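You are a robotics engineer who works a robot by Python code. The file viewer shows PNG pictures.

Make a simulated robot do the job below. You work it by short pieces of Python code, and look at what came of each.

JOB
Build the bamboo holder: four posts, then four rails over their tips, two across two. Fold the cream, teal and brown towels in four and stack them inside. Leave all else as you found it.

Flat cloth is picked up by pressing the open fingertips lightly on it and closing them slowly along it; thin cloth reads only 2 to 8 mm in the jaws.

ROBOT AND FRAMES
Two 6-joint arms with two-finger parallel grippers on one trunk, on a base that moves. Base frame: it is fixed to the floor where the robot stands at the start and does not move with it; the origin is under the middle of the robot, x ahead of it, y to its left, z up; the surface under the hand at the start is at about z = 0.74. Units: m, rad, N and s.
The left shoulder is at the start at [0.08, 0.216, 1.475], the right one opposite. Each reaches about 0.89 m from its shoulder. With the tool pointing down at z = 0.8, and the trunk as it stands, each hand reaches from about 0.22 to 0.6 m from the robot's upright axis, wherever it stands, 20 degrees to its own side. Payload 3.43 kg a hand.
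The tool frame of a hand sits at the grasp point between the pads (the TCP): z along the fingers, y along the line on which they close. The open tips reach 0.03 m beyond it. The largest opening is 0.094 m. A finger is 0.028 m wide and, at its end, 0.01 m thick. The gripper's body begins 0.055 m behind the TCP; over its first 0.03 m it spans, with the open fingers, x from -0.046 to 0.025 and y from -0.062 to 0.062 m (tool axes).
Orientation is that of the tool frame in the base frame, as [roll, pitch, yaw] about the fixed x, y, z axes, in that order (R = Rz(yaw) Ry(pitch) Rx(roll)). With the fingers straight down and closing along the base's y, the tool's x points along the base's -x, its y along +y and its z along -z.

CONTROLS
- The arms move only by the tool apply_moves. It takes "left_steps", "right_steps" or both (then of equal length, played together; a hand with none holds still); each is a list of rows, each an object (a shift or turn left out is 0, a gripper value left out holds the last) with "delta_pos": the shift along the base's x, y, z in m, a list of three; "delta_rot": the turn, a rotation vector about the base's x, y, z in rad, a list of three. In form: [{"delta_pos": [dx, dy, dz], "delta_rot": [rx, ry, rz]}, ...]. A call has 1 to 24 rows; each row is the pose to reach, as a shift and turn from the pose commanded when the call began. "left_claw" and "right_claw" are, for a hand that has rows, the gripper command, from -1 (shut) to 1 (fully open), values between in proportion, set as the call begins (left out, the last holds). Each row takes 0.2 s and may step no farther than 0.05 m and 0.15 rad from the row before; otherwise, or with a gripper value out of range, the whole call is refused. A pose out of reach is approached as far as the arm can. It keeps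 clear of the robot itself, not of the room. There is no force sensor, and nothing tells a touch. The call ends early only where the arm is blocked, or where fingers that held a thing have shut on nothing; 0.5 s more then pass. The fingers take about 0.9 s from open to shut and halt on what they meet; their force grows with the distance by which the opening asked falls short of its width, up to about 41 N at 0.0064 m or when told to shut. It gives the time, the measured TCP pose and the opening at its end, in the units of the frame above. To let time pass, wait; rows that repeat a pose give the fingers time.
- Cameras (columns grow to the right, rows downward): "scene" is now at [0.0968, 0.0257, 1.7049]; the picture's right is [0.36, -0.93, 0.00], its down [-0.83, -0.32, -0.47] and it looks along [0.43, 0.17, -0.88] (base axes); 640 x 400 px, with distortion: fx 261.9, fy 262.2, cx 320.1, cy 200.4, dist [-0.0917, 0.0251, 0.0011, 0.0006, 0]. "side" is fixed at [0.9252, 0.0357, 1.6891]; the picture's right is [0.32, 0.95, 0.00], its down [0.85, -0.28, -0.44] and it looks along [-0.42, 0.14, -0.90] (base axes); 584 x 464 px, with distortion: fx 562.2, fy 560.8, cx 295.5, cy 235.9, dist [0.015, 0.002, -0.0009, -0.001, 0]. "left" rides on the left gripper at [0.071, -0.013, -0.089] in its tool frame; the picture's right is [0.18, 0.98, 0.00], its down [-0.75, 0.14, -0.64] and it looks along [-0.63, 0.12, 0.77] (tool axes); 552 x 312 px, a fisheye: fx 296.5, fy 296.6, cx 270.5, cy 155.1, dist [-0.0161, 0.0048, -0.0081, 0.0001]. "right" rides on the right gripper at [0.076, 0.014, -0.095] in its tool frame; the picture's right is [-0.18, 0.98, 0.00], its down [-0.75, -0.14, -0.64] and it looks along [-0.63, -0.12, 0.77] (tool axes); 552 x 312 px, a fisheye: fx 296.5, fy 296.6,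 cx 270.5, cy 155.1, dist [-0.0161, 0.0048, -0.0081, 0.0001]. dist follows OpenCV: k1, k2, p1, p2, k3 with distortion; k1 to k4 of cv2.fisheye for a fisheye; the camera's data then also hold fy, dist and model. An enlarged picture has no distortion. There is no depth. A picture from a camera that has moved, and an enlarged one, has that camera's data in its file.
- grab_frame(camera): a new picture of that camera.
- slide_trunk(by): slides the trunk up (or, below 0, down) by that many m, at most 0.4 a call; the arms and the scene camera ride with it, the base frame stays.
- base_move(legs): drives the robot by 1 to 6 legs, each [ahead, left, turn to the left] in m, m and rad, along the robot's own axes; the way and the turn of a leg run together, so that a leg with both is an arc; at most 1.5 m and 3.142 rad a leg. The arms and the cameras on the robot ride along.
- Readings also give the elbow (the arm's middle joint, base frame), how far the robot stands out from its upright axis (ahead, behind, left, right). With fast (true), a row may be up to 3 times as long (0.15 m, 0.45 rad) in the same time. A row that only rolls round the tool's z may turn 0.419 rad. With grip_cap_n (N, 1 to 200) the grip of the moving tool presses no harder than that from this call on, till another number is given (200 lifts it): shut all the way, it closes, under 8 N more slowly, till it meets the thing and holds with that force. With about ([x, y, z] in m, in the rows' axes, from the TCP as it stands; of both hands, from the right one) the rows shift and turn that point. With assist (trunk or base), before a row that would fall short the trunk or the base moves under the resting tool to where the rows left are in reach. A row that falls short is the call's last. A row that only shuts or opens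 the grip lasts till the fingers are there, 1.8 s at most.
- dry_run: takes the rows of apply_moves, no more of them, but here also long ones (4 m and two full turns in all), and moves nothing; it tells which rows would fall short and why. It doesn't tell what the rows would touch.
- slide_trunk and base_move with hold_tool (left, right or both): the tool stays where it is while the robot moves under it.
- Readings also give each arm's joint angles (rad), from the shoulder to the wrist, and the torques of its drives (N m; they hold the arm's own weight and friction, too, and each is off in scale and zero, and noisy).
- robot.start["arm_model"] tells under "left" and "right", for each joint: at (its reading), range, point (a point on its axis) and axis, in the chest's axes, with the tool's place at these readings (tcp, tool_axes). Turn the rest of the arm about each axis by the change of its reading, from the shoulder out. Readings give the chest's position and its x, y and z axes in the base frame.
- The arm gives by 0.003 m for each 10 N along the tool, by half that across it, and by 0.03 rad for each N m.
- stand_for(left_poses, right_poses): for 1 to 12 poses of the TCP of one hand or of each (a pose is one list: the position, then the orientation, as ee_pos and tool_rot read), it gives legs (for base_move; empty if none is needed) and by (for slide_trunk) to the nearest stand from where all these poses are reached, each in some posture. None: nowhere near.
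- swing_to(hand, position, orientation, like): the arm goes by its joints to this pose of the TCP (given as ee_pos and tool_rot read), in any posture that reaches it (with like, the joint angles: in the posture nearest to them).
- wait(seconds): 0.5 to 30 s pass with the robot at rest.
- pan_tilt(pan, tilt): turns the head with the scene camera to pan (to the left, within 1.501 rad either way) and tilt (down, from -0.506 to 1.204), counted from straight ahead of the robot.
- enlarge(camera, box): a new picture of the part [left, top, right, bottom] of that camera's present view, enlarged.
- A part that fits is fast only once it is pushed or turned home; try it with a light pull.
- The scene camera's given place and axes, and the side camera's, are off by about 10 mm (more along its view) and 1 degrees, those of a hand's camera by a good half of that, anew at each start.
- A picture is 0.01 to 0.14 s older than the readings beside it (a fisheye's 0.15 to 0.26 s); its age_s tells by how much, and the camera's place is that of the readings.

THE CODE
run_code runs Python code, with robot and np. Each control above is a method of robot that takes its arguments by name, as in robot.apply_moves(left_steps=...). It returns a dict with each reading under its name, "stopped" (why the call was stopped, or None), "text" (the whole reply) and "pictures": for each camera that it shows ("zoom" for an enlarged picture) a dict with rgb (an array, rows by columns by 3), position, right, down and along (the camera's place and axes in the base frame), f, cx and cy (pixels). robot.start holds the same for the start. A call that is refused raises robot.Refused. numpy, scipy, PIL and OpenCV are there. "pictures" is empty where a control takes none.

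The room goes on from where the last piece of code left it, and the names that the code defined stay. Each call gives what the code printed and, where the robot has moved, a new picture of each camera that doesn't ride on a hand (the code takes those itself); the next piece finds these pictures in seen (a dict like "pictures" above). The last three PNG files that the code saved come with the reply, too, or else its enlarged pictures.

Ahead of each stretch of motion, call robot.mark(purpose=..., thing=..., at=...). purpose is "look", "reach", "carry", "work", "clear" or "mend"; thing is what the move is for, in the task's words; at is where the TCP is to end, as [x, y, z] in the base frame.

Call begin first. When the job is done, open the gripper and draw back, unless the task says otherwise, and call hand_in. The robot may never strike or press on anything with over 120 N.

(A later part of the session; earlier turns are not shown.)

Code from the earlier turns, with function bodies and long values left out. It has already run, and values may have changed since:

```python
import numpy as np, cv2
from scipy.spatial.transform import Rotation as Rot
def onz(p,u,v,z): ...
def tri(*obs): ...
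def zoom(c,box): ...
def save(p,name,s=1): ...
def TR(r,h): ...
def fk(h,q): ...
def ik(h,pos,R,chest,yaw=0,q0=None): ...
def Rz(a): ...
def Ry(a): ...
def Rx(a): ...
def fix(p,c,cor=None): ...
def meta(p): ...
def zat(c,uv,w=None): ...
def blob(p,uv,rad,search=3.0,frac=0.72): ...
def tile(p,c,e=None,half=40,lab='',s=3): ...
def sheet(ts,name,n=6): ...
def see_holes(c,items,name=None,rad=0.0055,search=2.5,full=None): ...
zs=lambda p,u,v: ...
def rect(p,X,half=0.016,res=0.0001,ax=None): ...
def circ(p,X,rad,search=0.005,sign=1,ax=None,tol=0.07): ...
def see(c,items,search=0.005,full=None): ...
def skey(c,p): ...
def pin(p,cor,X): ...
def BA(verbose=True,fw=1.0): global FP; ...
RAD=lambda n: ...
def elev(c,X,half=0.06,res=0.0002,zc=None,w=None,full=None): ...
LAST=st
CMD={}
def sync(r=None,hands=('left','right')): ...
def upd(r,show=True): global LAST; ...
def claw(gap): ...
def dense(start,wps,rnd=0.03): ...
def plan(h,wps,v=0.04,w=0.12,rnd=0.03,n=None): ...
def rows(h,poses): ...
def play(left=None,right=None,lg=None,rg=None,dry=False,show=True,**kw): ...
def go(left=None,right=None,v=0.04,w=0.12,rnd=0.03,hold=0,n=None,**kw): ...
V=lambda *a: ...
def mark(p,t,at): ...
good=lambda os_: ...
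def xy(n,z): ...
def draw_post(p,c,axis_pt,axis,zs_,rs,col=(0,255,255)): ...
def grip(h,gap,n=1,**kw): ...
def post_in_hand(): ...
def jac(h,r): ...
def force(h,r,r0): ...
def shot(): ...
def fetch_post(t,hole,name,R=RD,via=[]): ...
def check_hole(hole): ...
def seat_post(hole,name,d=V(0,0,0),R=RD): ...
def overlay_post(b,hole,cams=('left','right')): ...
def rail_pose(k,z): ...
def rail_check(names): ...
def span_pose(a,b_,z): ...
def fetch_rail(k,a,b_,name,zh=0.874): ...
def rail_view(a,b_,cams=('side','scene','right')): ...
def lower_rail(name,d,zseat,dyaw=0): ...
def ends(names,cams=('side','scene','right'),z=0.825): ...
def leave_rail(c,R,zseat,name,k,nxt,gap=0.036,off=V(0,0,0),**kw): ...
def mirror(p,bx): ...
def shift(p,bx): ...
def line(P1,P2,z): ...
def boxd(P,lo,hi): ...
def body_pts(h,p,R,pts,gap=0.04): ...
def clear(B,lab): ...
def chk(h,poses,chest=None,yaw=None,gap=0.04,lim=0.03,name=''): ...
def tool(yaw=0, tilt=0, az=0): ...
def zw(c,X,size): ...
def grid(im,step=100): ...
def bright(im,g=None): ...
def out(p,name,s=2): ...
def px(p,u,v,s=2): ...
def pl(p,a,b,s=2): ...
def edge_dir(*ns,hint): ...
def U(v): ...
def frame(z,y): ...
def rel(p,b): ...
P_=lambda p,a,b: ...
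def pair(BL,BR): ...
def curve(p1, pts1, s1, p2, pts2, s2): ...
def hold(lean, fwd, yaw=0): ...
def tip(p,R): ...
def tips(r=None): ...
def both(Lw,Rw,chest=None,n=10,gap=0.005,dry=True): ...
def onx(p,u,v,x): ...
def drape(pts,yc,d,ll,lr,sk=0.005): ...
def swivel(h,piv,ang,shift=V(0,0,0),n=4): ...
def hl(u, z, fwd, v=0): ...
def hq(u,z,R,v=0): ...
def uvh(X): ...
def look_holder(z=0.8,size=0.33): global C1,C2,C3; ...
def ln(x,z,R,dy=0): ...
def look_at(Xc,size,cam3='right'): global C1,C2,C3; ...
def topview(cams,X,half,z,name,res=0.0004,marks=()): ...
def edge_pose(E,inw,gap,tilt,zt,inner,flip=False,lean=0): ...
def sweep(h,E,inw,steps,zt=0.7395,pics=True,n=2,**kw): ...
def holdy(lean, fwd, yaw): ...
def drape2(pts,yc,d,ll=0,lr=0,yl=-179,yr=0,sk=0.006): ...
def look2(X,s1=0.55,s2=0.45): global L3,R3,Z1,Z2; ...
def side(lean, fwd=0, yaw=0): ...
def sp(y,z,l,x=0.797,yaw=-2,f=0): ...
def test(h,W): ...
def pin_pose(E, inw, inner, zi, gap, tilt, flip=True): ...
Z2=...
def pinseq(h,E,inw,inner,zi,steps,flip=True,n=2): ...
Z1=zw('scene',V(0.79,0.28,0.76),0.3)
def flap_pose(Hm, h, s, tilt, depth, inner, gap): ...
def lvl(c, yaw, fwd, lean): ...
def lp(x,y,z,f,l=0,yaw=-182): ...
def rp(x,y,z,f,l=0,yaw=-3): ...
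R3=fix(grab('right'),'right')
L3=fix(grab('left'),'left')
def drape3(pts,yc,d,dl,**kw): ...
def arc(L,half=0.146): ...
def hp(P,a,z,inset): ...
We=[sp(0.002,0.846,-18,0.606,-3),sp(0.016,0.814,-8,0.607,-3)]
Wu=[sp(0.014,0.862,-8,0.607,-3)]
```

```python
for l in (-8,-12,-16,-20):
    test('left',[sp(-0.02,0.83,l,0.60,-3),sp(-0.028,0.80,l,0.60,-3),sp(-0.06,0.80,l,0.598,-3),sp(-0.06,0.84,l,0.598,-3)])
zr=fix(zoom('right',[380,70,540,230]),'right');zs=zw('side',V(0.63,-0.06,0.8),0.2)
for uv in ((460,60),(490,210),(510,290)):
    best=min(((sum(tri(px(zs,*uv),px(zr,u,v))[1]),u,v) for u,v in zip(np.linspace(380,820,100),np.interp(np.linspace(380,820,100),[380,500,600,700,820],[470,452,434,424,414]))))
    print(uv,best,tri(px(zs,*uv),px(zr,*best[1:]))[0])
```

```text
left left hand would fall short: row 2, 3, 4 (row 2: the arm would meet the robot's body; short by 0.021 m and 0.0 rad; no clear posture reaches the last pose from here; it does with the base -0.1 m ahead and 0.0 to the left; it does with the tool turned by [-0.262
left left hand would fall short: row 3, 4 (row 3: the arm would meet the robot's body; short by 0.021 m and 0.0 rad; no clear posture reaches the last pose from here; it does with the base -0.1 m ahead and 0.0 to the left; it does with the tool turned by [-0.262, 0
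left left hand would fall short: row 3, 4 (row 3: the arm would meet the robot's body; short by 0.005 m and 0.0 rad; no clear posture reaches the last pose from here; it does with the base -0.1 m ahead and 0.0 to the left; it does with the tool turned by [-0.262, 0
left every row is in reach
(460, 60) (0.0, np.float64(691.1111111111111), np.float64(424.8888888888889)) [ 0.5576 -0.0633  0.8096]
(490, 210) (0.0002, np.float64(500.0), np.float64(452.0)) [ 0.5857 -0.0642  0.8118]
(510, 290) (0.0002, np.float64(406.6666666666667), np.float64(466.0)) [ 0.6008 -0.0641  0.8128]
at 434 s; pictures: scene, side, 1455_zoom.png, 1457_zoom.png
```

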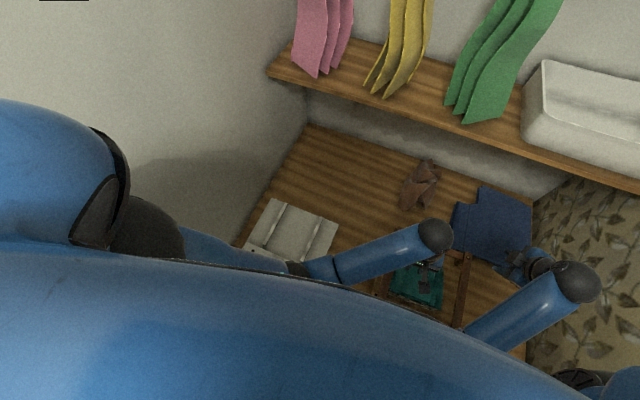

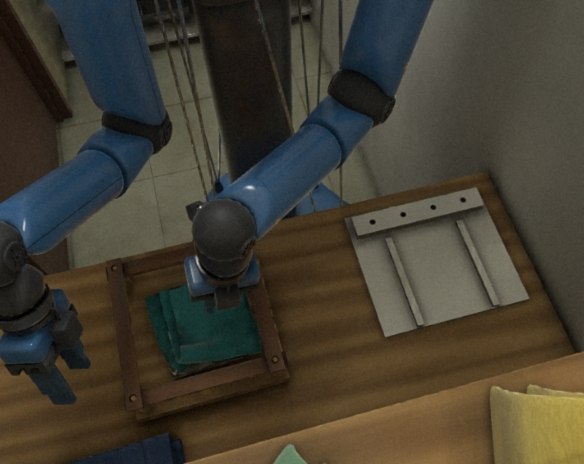

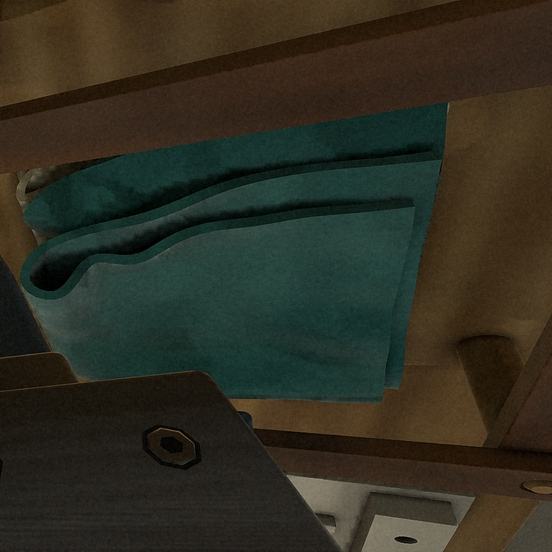

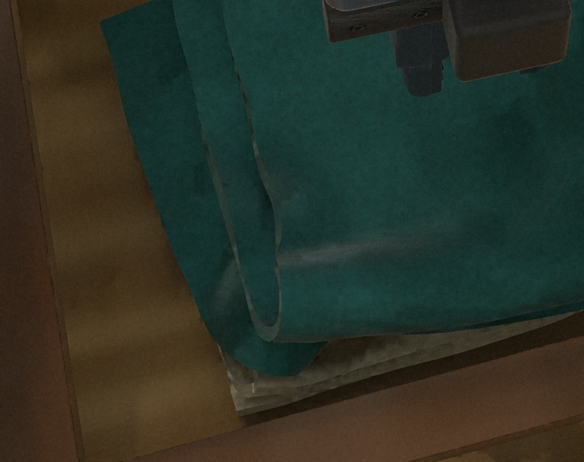

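```python
W=[sp(-0.018,0.825,-19,0.598,-3),sp(-0.024,0.806,-20,0.598,-3),sp(-0.044,0.806,-20,0.597,-3)]
if 'every row' in go(left=W+[sp(-0.06,0.806,-20,0.596,-3)],dry=True)['text']:
    mark('mend','teal towel',W[-1][0])
    go(left=W,v=0.012,rnd=0.004)
look2(V(0.60,-0.03,0.80),0.4,0.35)
```

```text
every row is in reach
t=435.8 stopped: None
  left [ 0.5971 -0.0333  0.8341] [-2.791  0.     3.093] gap 0.0237
  right [ 0.6672 -0.1994  0.9576] [-2.73   0.14  -1.888] gap 0.0449
{'left': array([ 0.5966, -0.0436,  0.8059]), 'right': array([ 0.6798, -0.1995,  0.9304])}
at 436 s; pictures: scene, side, c1.png, c2.png, c3.png
```

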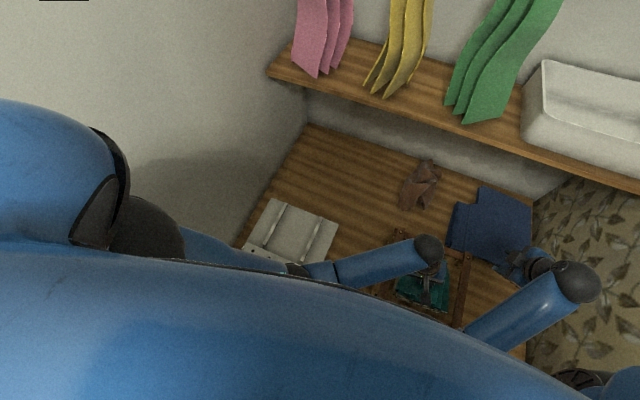

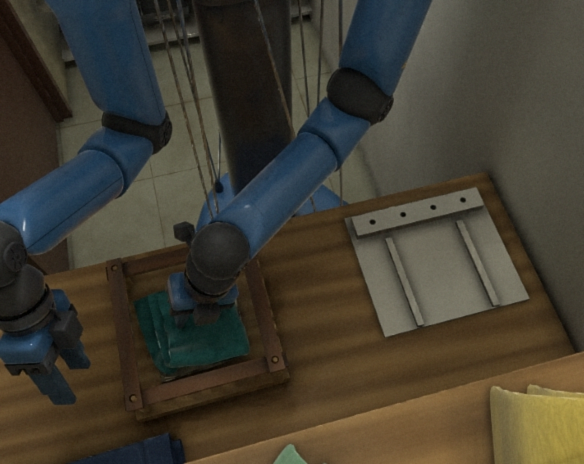

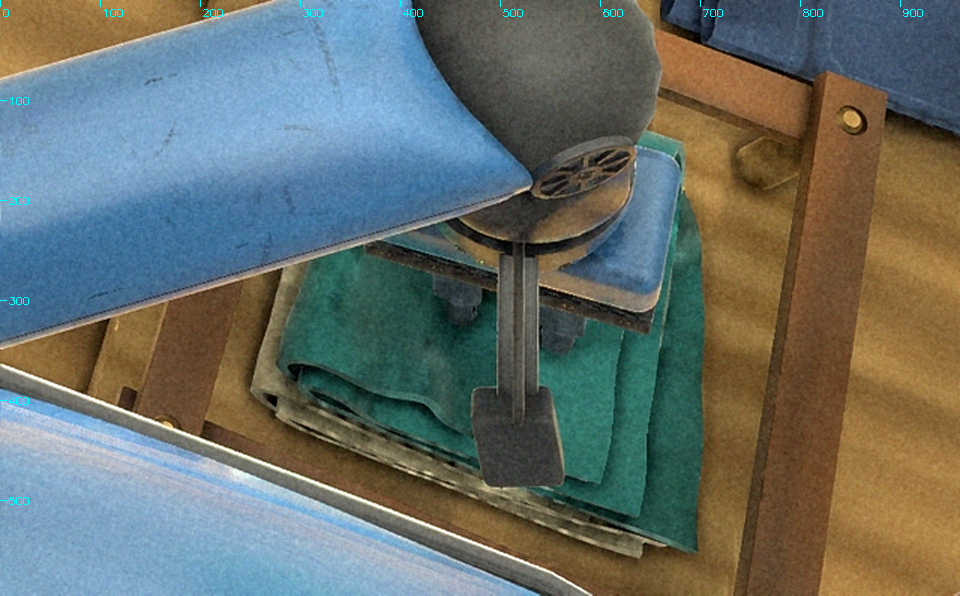

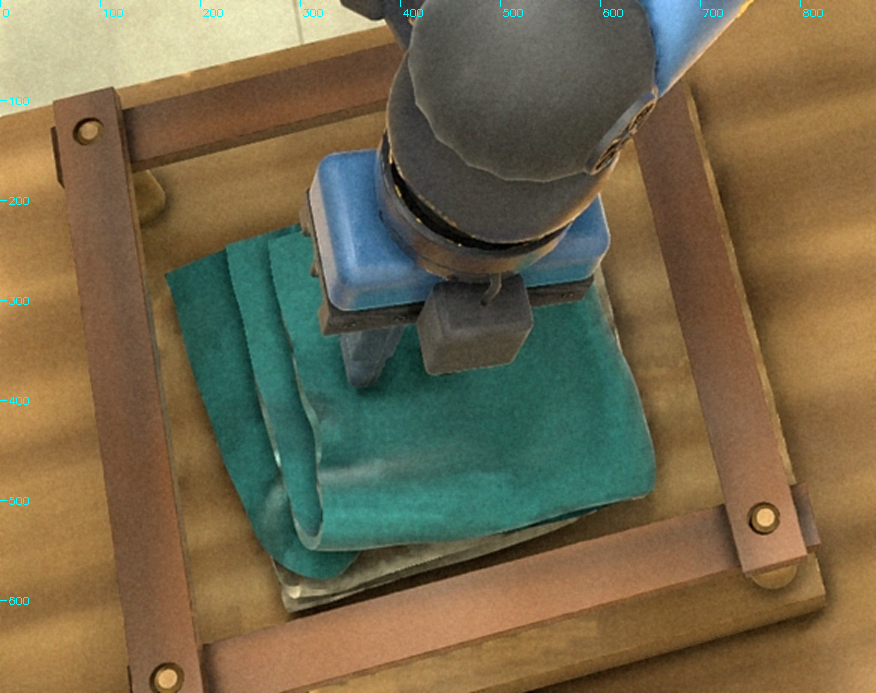

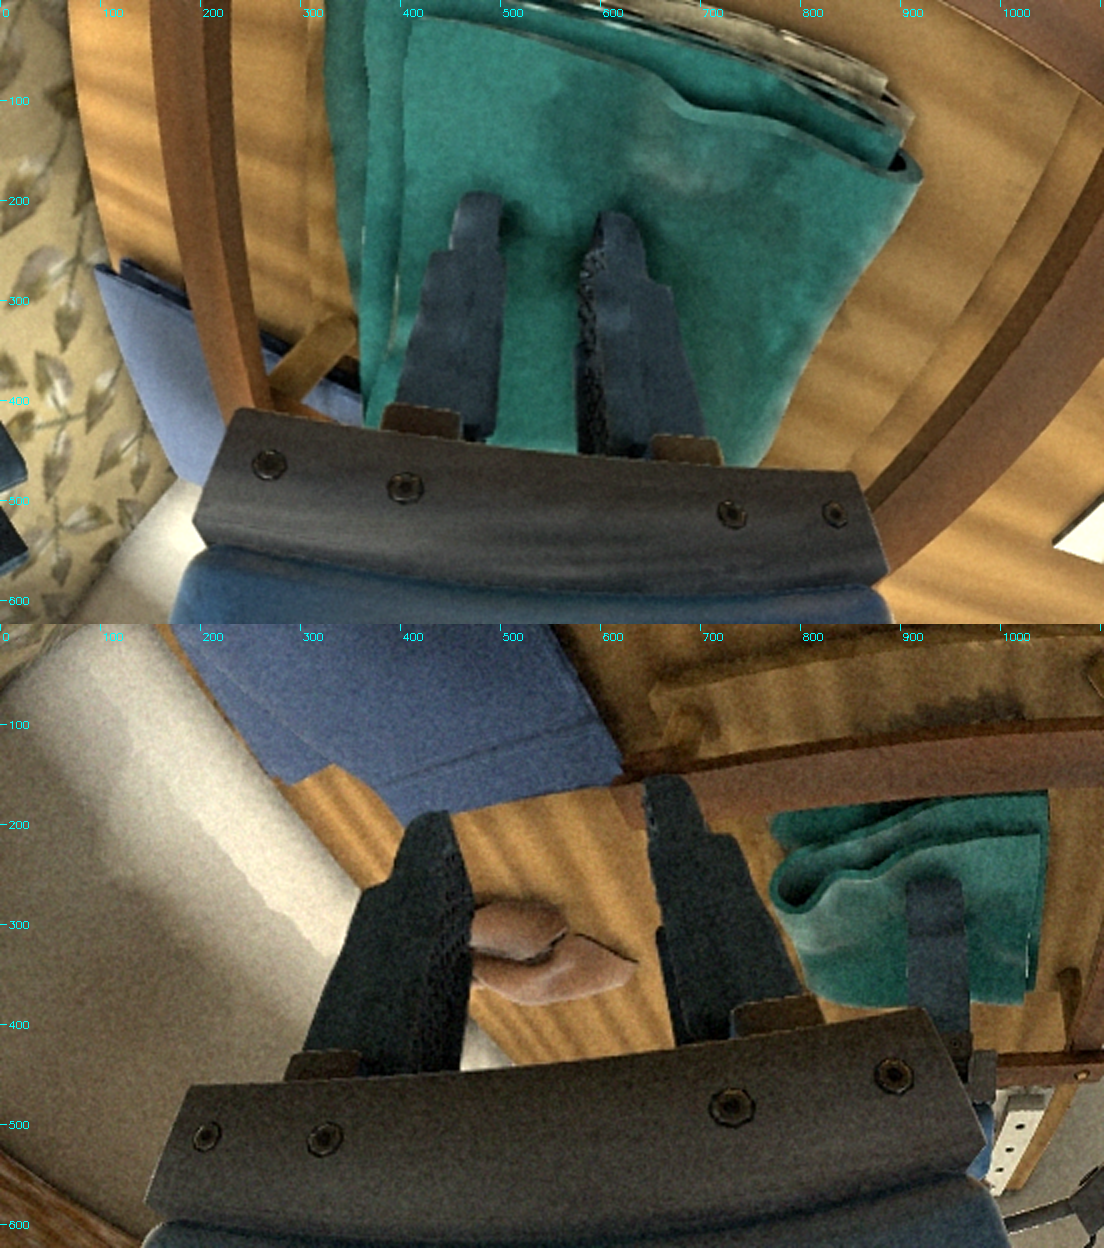

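```python
ET=V(0.595,-0.082,0);iT=U(V(0.03,1,0))
GT=pin_pose(ET,iT,0.040,0.803,0.048,5,flip=False)
print(GT[0],Rot.from_matrix(GT[1]).as_euler('xyz',degrees=True),GT[1].round(2))
Lw=[sp(-0.023,0.806,-20,0.598,-3),sp(-0.021,0.84,-19,0.598,-3),sp(0.06,0.91,-14,0.63,-5),sp(0.24,0.92,-5,0.70,-20,10)]
Rw=[(GT[0]+V(0,-0.01,0.075),GT[1])]
chk('left',plan('left',Lw,n=14),gap=0.024)
chk('right',plan('right',Rw+[GT],n=14),gap=0.048)
test('left',Lw)
```

```text
[ 0.5954 -0.0685  0.8308] [175.       0.     178.2816] [[-1.    0.03  0.  ]
 [ 0.03  1.    0.09]
 [ 0.    0.09 -1.  ]]
 left ik err 0.000 q end [-0.39  0.07  0.    2.07  0.09 -1.96  0.08] {'holder': (0.024, 'body')}
 right ik err 0.004 q end [ 0.24 -0.27  0.    2.03  0.09 -1.78 -0.2 ] {'holder': (0.016, 'finger')}
left every row is in reach
at 436 s; pictures: scene, side
```

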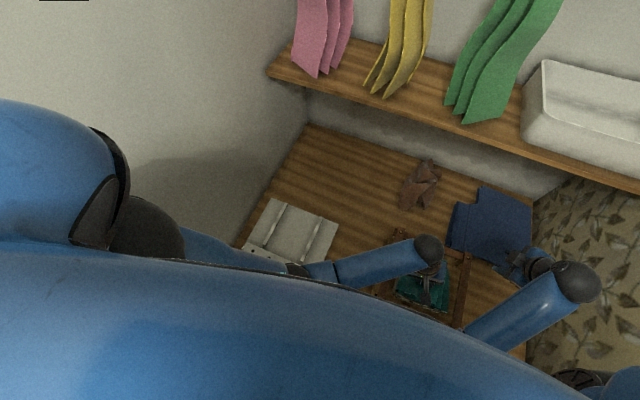

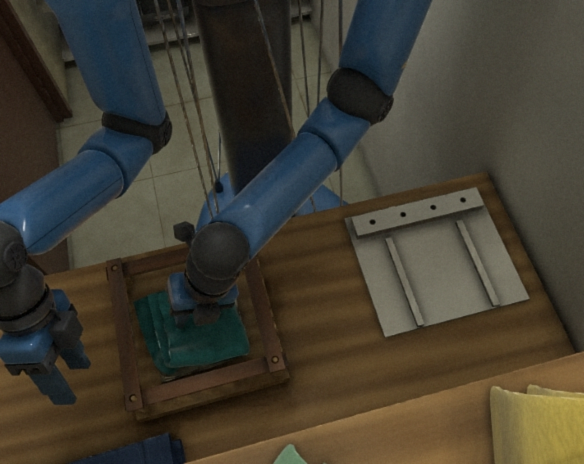

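```python
go(left=[sp(-0.023,0.806,-20,0.598,-3),sp(-0.021,0.826,-19,0.598,-3)],v=0.012,rnd=0.002,show=False)
Lw=[sp(0.0,0.875,-17,0.61,-5),tip((0.66,0.14,0.92),holdy(-12,8,-125)),lp(0.70,0.30,0.93,15,-10,-165)]
Rw=[(GT[0]+V(0,-0.01,0.06),GT[1])]
if both(Lw,Rw,n=14,gap=0.048):
    mark('mend','teal towel',GT[0])
    go(left=Lw,right=Rw,lg=0.045,rg=0.048)
    look2(V(0.60,-0.03,0.80),0.4,0.35)
```

```text
left ik err 0.000 q end [-0.22 -0.05  0.    2.22  0.12 -1.87 -1.05] {}
 right ik err 0.000 q end [ 0.28 -0.23  0.    2.19  0.09 -1.98 -0.22] {'holder': (0.024, 'tip')}
  arms apart 0.081 at 0
every row is in reach
t=440.2 stopped: None
  left [0.6919 0.3062 0.9578] [2.93  0.237 1.789] gap 0.0447
  right [ 0.5957 -0.0777  0.8902] [3.054 0.005 3.112] gap 0.0479
{'left': array([0.6995, 0.3008, 0.9293]), 'right': array([ 0.5959, -0.0751,  0.8603])}
at 440 s; pictures: scene, side, c1.png, c2.png, c3.png
```

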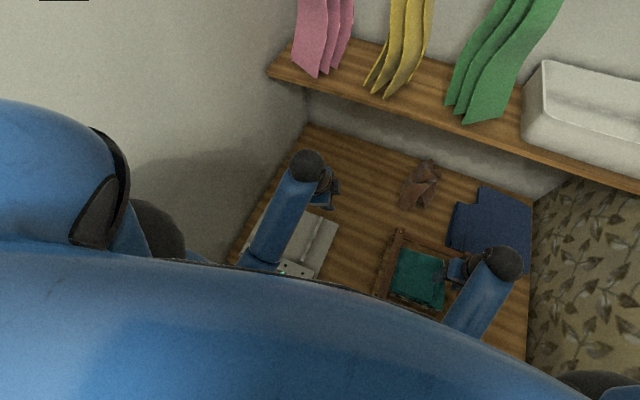

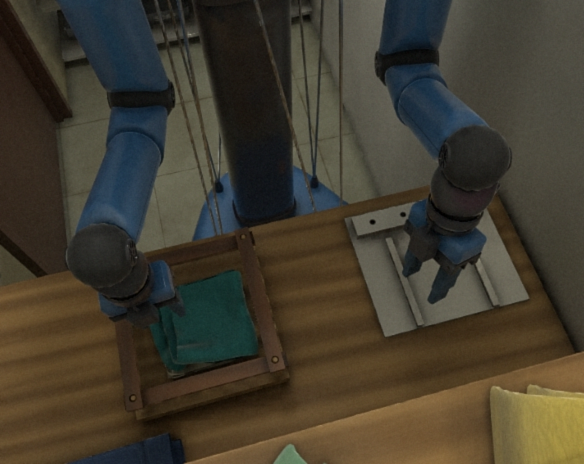

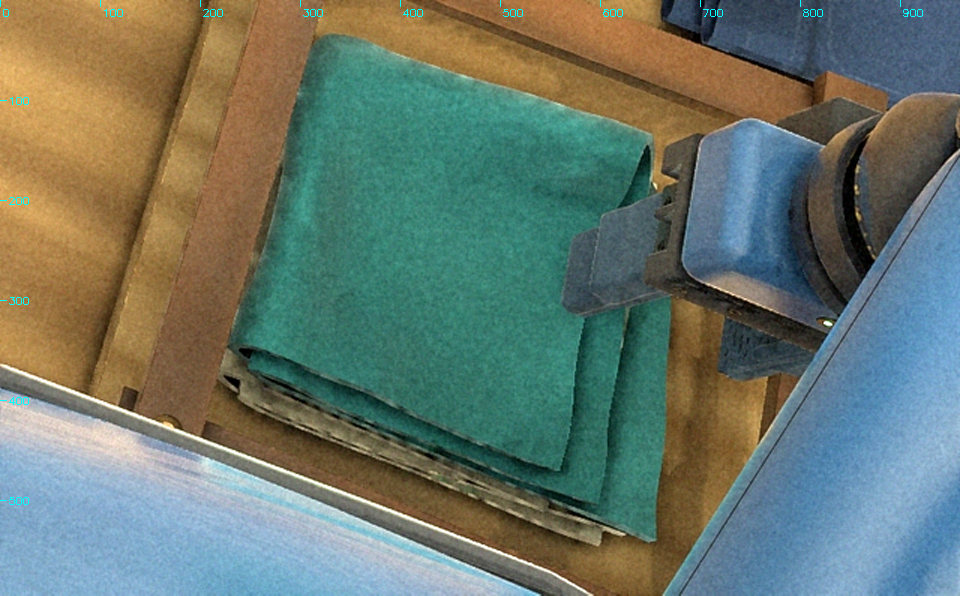

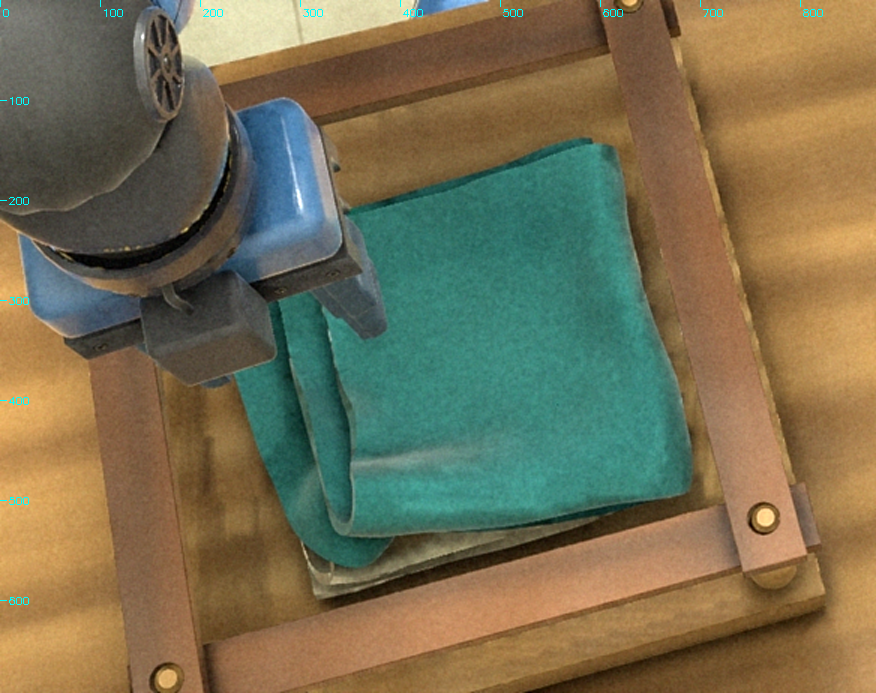

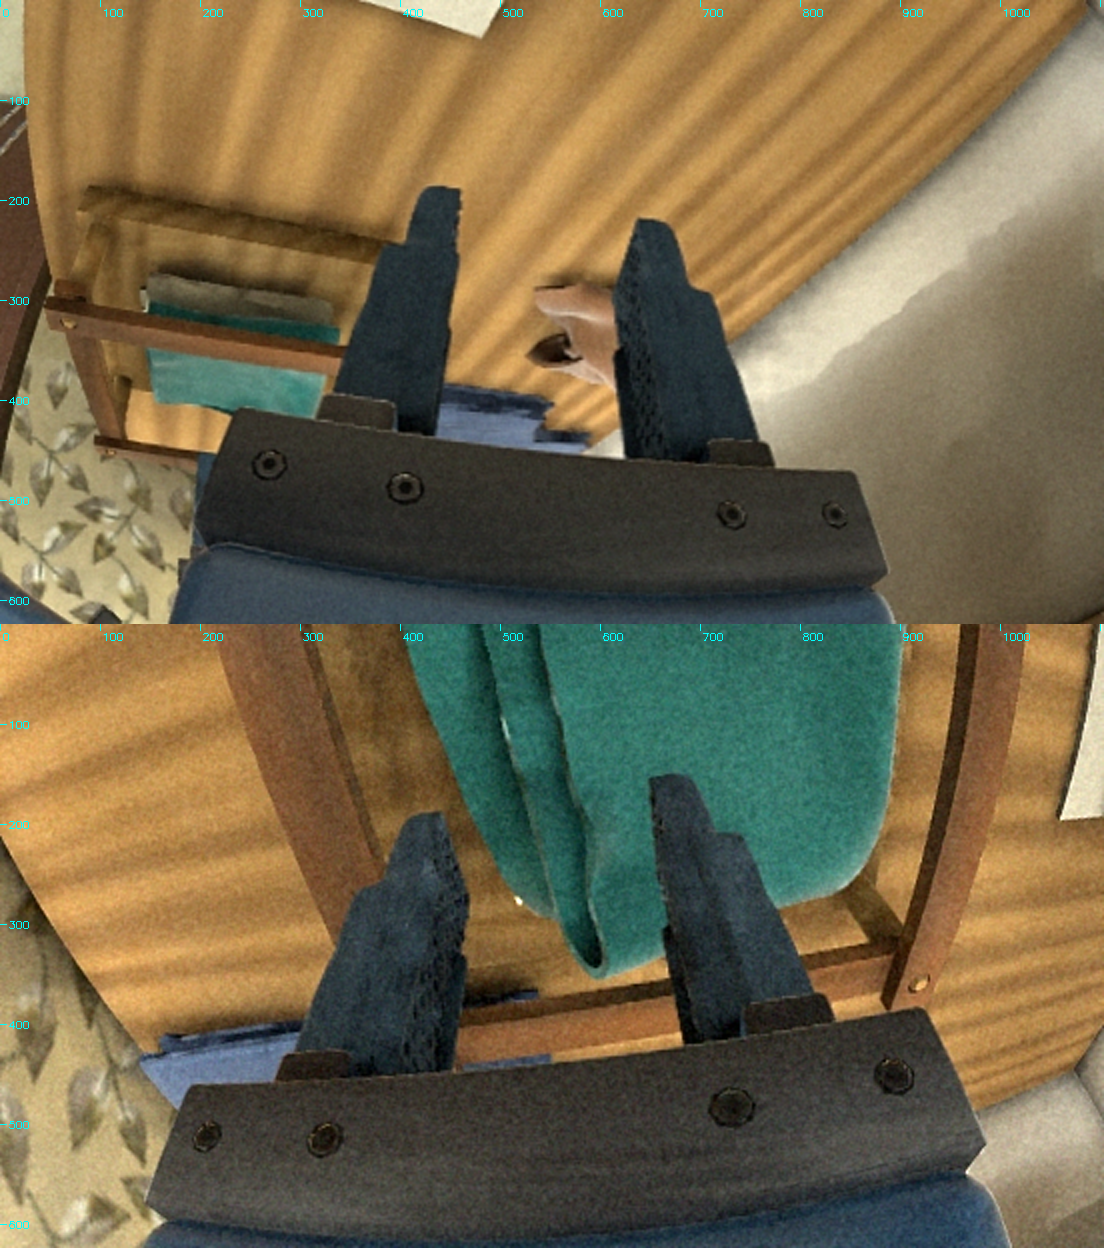

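```python
Zr=fix(zoom('right',[170,0,330,160]),'right');out(Zr,'c3.png',2)
Zs=zw('scene',V(0.58,-0.08,0.80),0.2);out(Zs,'c1.png',1.5)
print('L2');curve(R3,[(408,5),(425,60),(445,115),(470,175)],2,Z1,[(656,541),(662,430),(668,340),(668,290),(660,200)],1.5)
print('L3');curve(R3,[(484,5),(497,60),(505,115),(522,175)],2,Z1,[(599,503),(607,440),(616,380),(627,310),(640,240)],1.5)
print('L4');curve(R3,[(541,5),(552,60),(563,115),(575,175)],2,Z1,[(560,468),(571,420),(577,360),(583,315),(598,250)],1.5)
```

```text
L2
   (408, 5) [ 0.5414 -0.0998  0.8236] [0.0, 0.0] [658. 497.]
   (425, 60) [ 0.5592 -0.1009  0.8183] [0.0, 0.0] [661. 452.]
   (445, 115) [ 0.5774 -0.1003  0.8172] [0.0002, 0.0002] [664. 404.]
   (470, 175) [ 0.5984 -0.0984  0.8186] [0.0, 0.0] [668. 346.]
L3
   (484, 5) [ 0.5477 -0.0806  0.82  ] [0.0001, 0.0001] [604. 462.]
   (497, 60) [ 0.5647 -0.0812  0.8186] [0.0, 0.0] [610. 418.]
   (505, 115) [ 0.5839 -0.0835  0.8132] [0.0001, 0.0001] [617. 372.]
   (522, 175) [ 0.6042 -0.083   0.8154] [0.0, 0.0] [626. 319.]
L4
   (541, 5) [ 0.5511 -0.0657  0.8213] [0.0001, 0.0001] [567. 439.]
   (552, 60) [ 0.5678 -0.0661  0.8206] [0.0, 0.0] [574. 395.]
   (563, 115) [ 0.586  -0.0664  0.8182] [0.0001, 0.0001] [578. 349.]
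   (575, 175) [ 0.6069 -0.0667  0.8183] [0.0, 0.0] [587. 296.]
at 440 s; pictures: c3.png, c1.png
```

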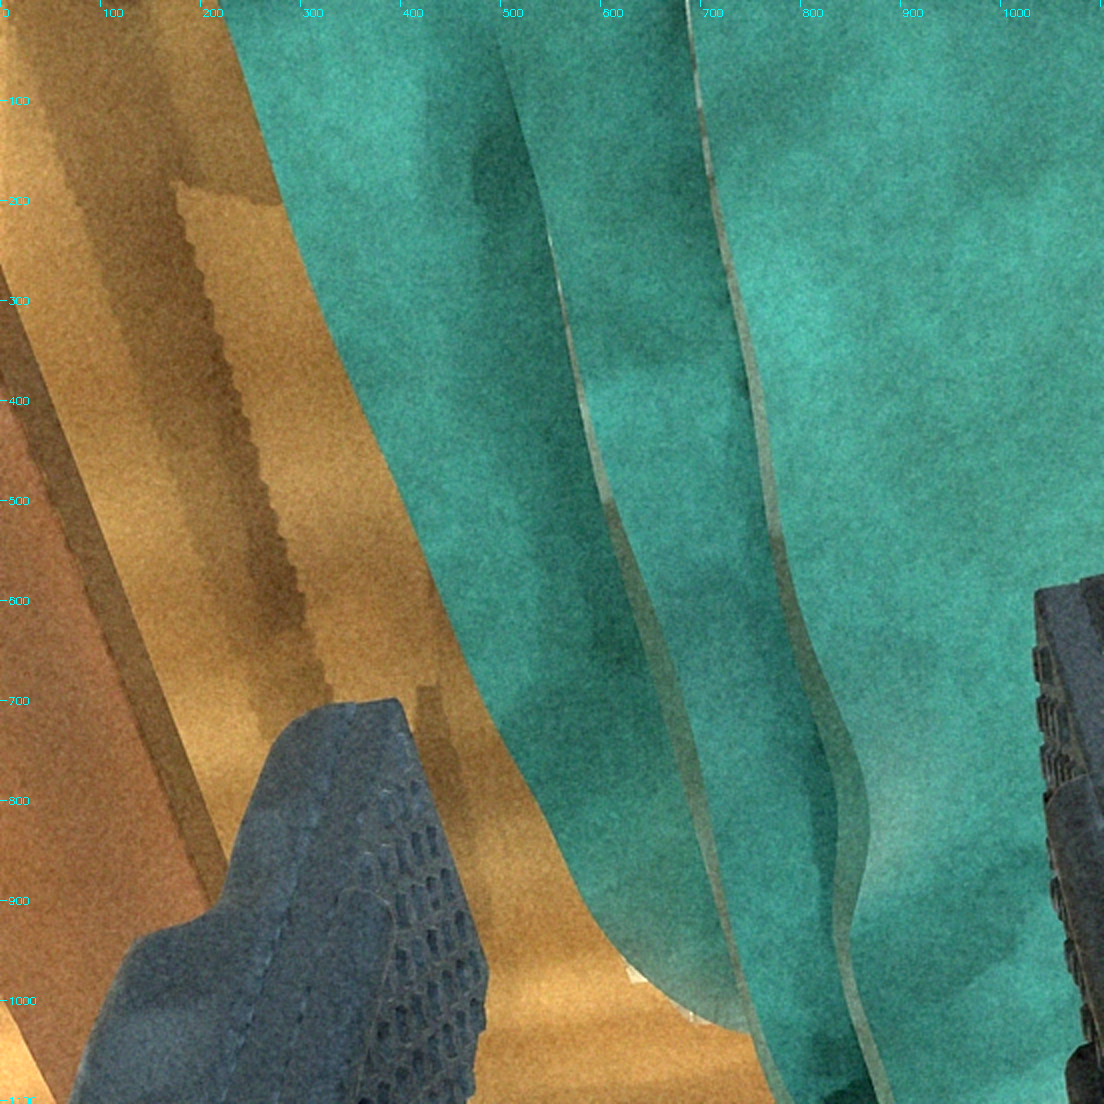

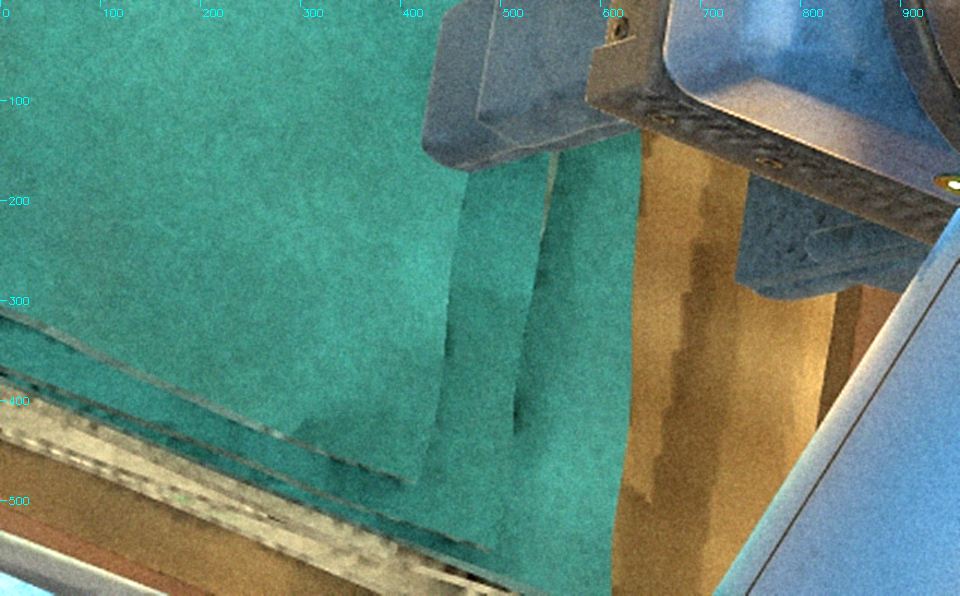

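```python
print('L3 earlier');curve(zs,[(375,100),(400,240),(425,340)],2,zr,[(880,320),(700,335),(560,355),(480,380),(400,412),(300,445)],2)
print('L2 earlier');curve(zs,[(320,430),(360,540),(400,630)],2,zr,[(300,300),(230,318),(150,350),(80,400),(47,435)],2)
print('L2 now');curve(Z2,[(237,378),(252,425),(272,480),(298,535)],1.5,Zr,[(228,0),(290,210),(370,430),(450,630),(540,810),(600,925),(680,1000)],2)
print('L3 now');curve(Z2,[(287,320),(295,370),(308,420)],1.5,Zr,[(495,20),(548,230),(590,430),(640,590),(690,760),(740,980)],2)
for uv in ((370,430),(450,630)): print('L2',onz(*px(Zr,*uv),0.795))
for uv in ((548,230),(590,430),(640,590)): print('L3',onz(*px(Zr,*uv),0.806))
for uv in ((720,230),(760,430),(790,590)): print('L4',onz(*px(Zr,*uv),0.812))
```

```text
L3 earlier
   (375, 100) [ 0.5572 -0.0794  0.8029] [0.0001, 0.0001] [692. 336.]
   (400, 240) [ 0.5841 -0.0803  0.8064] [0.0, 0.0] [504. 373.]
   (425, 340) [ 0.6049 -0.0791  0.8139] [0.0001, 0.0001] [376. 420.]
L2 earlier
   (320, 430) [ 0.6128 -0.1018  0.8014] [0.0029, 0.0029] [300. 300.]
   (360, 540) [ 0.6285 -0.099   0.7964] [0.0001, 0.0001] [232. 318.]
   (400, 630) [ 0.6461 -0.0957  0.7991] [0.0, 0.0] [145. 354.]
L2 now
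   (237, 378) [ 0.5552 -0.121   0.7136] [0.0003, 0.0003] [243.  50.]
   (252, 425) [ 0.5948 -0.1115  0.7635] [0.0, 0.0] [381. 459.]
   (272, 480) [ 0.6234 -0.1067  0.776 ] [0.0, 0.0] [484. 698.]
   (298, 535) [ 0.6509 -0.1001  0.7865] [0.0, 0.0] [589. 903.]
L3 now
   (287, 320) [ 0.5751 -0.0821  0.8117] [0.0, 0.0] [577. 370.]
   (295, 370) [ 0.6068 -0.0793  0.8417] [0.0, 0.0] [700. 805.]
   (308, 420) [ 0.6242 -0.08    0.8338] [0.0, 0.0] [724. 909.]
L2 [ 0.5811 -0.106   0.795 ]
L2 [ 0.6049 -0.1047  0.795 ]
L3 [ 0.5639 -0.0818  0.806 ]
L3 [ 0.5829 -0.0827  0.806 ]
L3 [ 0.6007 -0.0818  0.806 ]
L4 [ 0.566  -0.0663  0.812 ]
L4 [ 0.5848 -0.0662  0.812 ]
L4 [ 0.6018 -0.0663  0.812 ]
at 440 s; pictures: none, as the robot has not moved
```

```python
ET=V(0.590,-0.0825,0);iT=V(0,1,0)
GT=pin_pose(ET,iT,0.046,0.8035,0.053,5.5,flip=False)
test('right',[GT]+[pin_pose(ET,iT,0.046,0.8035,g,t,flip=False) for g,t in ((0.042,6),(0.036,-8),(0.024,-2),(0.012,5))]+[sp(-0.075,0.835,15,0.59,0)])
go(right=[(GT[0]+V(0,0,0.02),GT[1]),GT],rg=0.053,v=0.018,rnd=0.01,show=False);print(np.array(LAST['right_ee_pos'])-GT[0])
im0=bright(zoom('right',[170,0,360,190])['rgb'])
pinseq('right',ET,iT,0.046,0.8035,[(0.041,6)],flip=False,n=3)
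im1=bright(zoom('right',[170,0,360,190])['rgb']);save(np.hstack([im0,im1]),'c3.png')
out(zw('scene',V(0.58,-0.07,0.80),0.22),'c1.png',1.5)
```

```text
right every row is in reach
[ 0.0003  0.0005 -0.0004]
0.041 0.0394 [ 0.0002  0.0006 -0.0002]
at 443 s; pictures: scene, side, c3.png, c1.png
```

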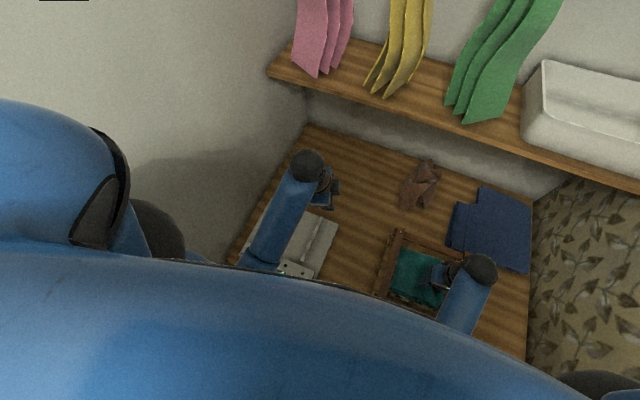

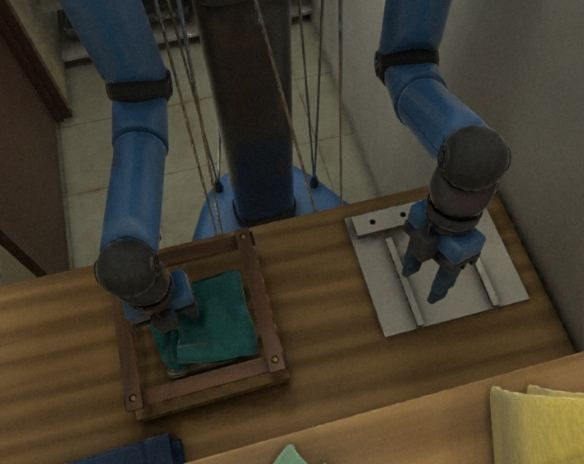

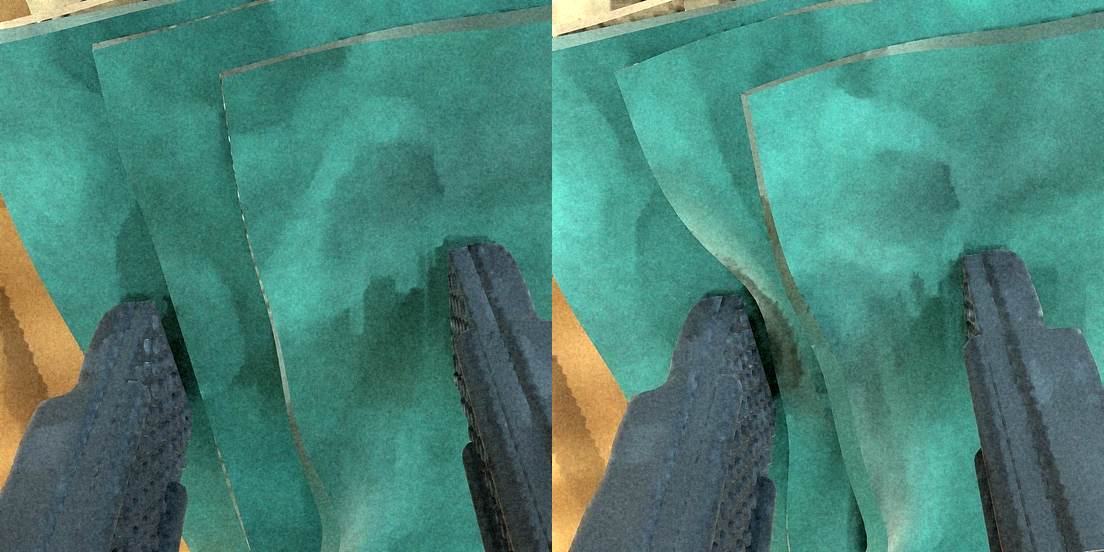

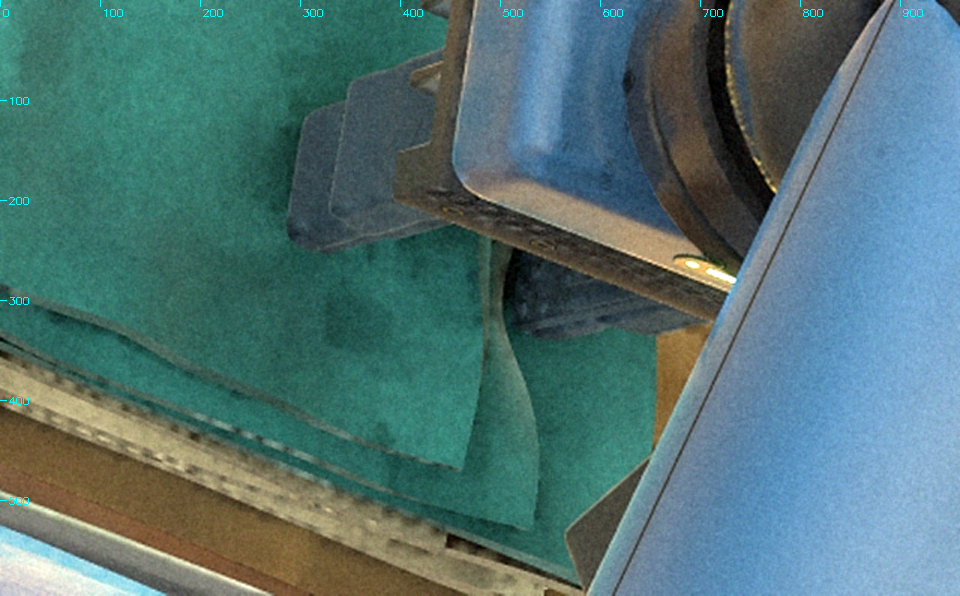

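```python
pinseq('right',ET,iT,0.046,0.8035,[(0.033,-5),(0.020,-1),(0,4)],flip=False,n=3)
out(zw('scene',V(0.58,-0.05,0.80),0.25),'c1.png',1.5)
out(zw('side',V(0.6,-0.04,0.80),0.25),'c2.png',1.5)
```

```text
0.033 0.0334 [0.0003 0.0003 0.0004]
0.02 0.0192 [0.0001 0.0004 0.0001]
0 0.0069 [ 0.0005  0.0002 -0.0001]
at 446 s; pictures: scene, side, c3.png, c1.png, c2.png
```

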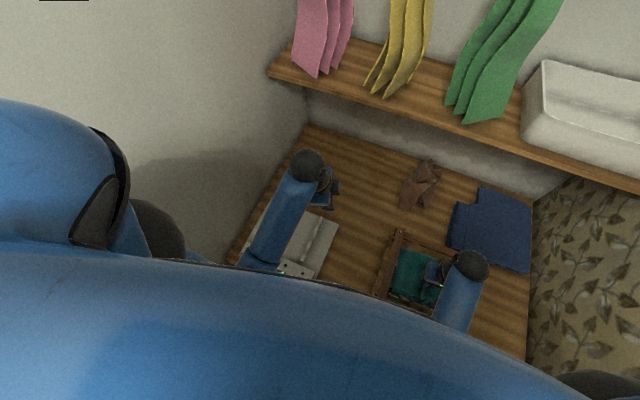

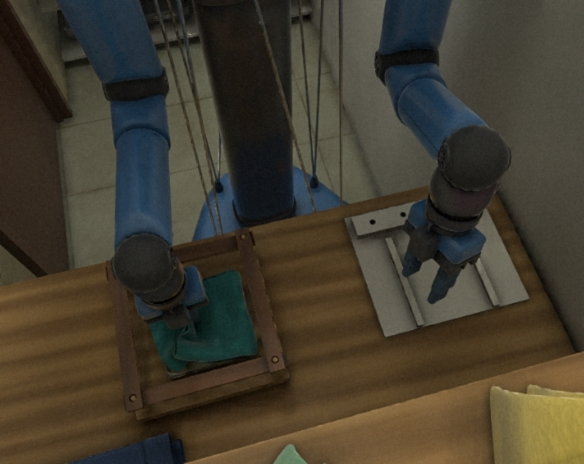

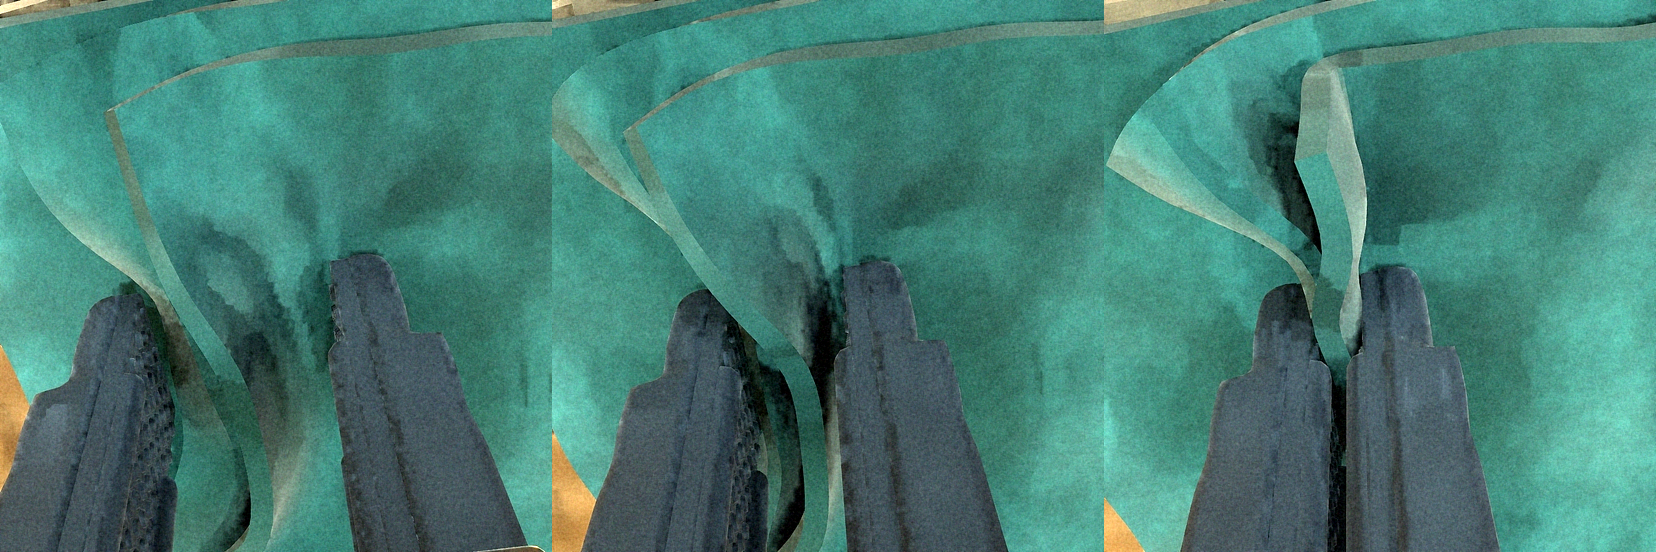

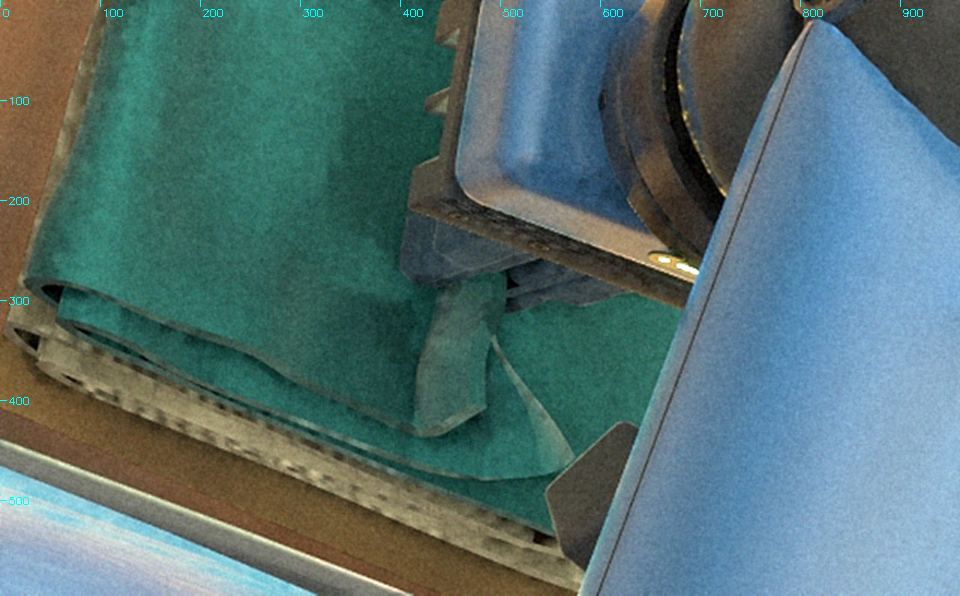

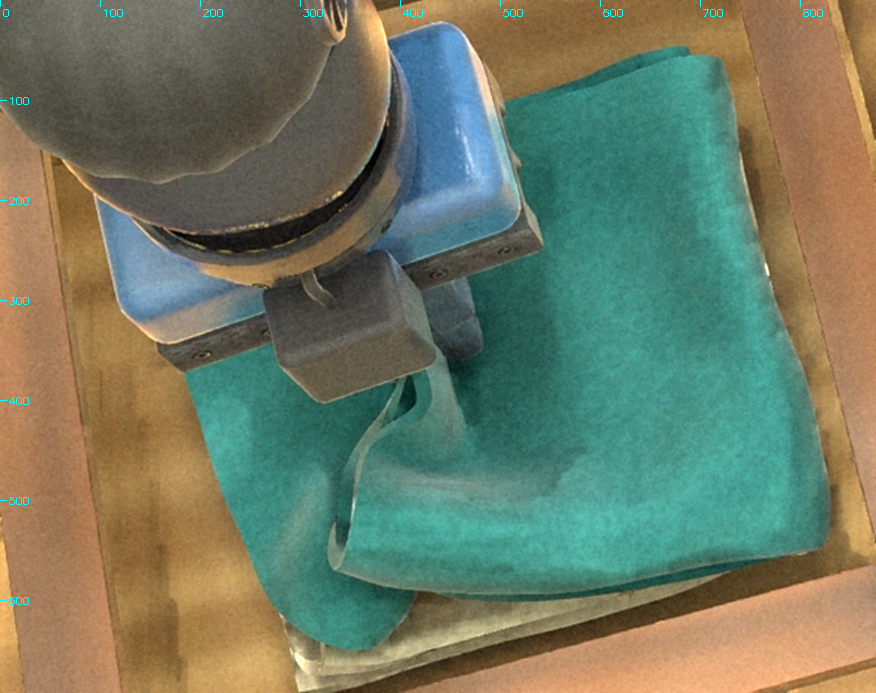

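```python
W=[sp(-0.040,0.828,10,0.59,0),sp(-0.050,0.842,17,0.59,-1),sp(-0.064,0.838,20,0.589,-2),sp(-0.071,0.815,20,0.589,-2)]
chk('right',plan('right',W,n=10),gap=0.024)
if 'every row' in go(right=W,dry=True)['text']:
    mark('mend','teal towel',W[-1][0])
    go(right=W,v=0.012,rnd=0.008)
look2(V(0.60,-0.03,0.80),0.4,0.35)
```

```text
right ik err 0.000 q end [ 0.48 -0.22  0.    1.99  0.33 -1.91 -0.36] {'holder': (0.018, 'finger')}
every row is in reach
t=447.9 stopped: None
  left [0.6918 0.3056 0.9576] [2.932 0.236 1.791] gap 0.0447
  right [ 0.5892 -0.081   0.8426] [2.794 0.002 3.107] gap 0.0068
{'left': array([0.6994, 0.3003, 0.9291]), 'right': array([ 0.5896, -0.0708,  0.8144])}
at 448 s; pictures: scene, side, c1.png, c2.png, c3.png
```

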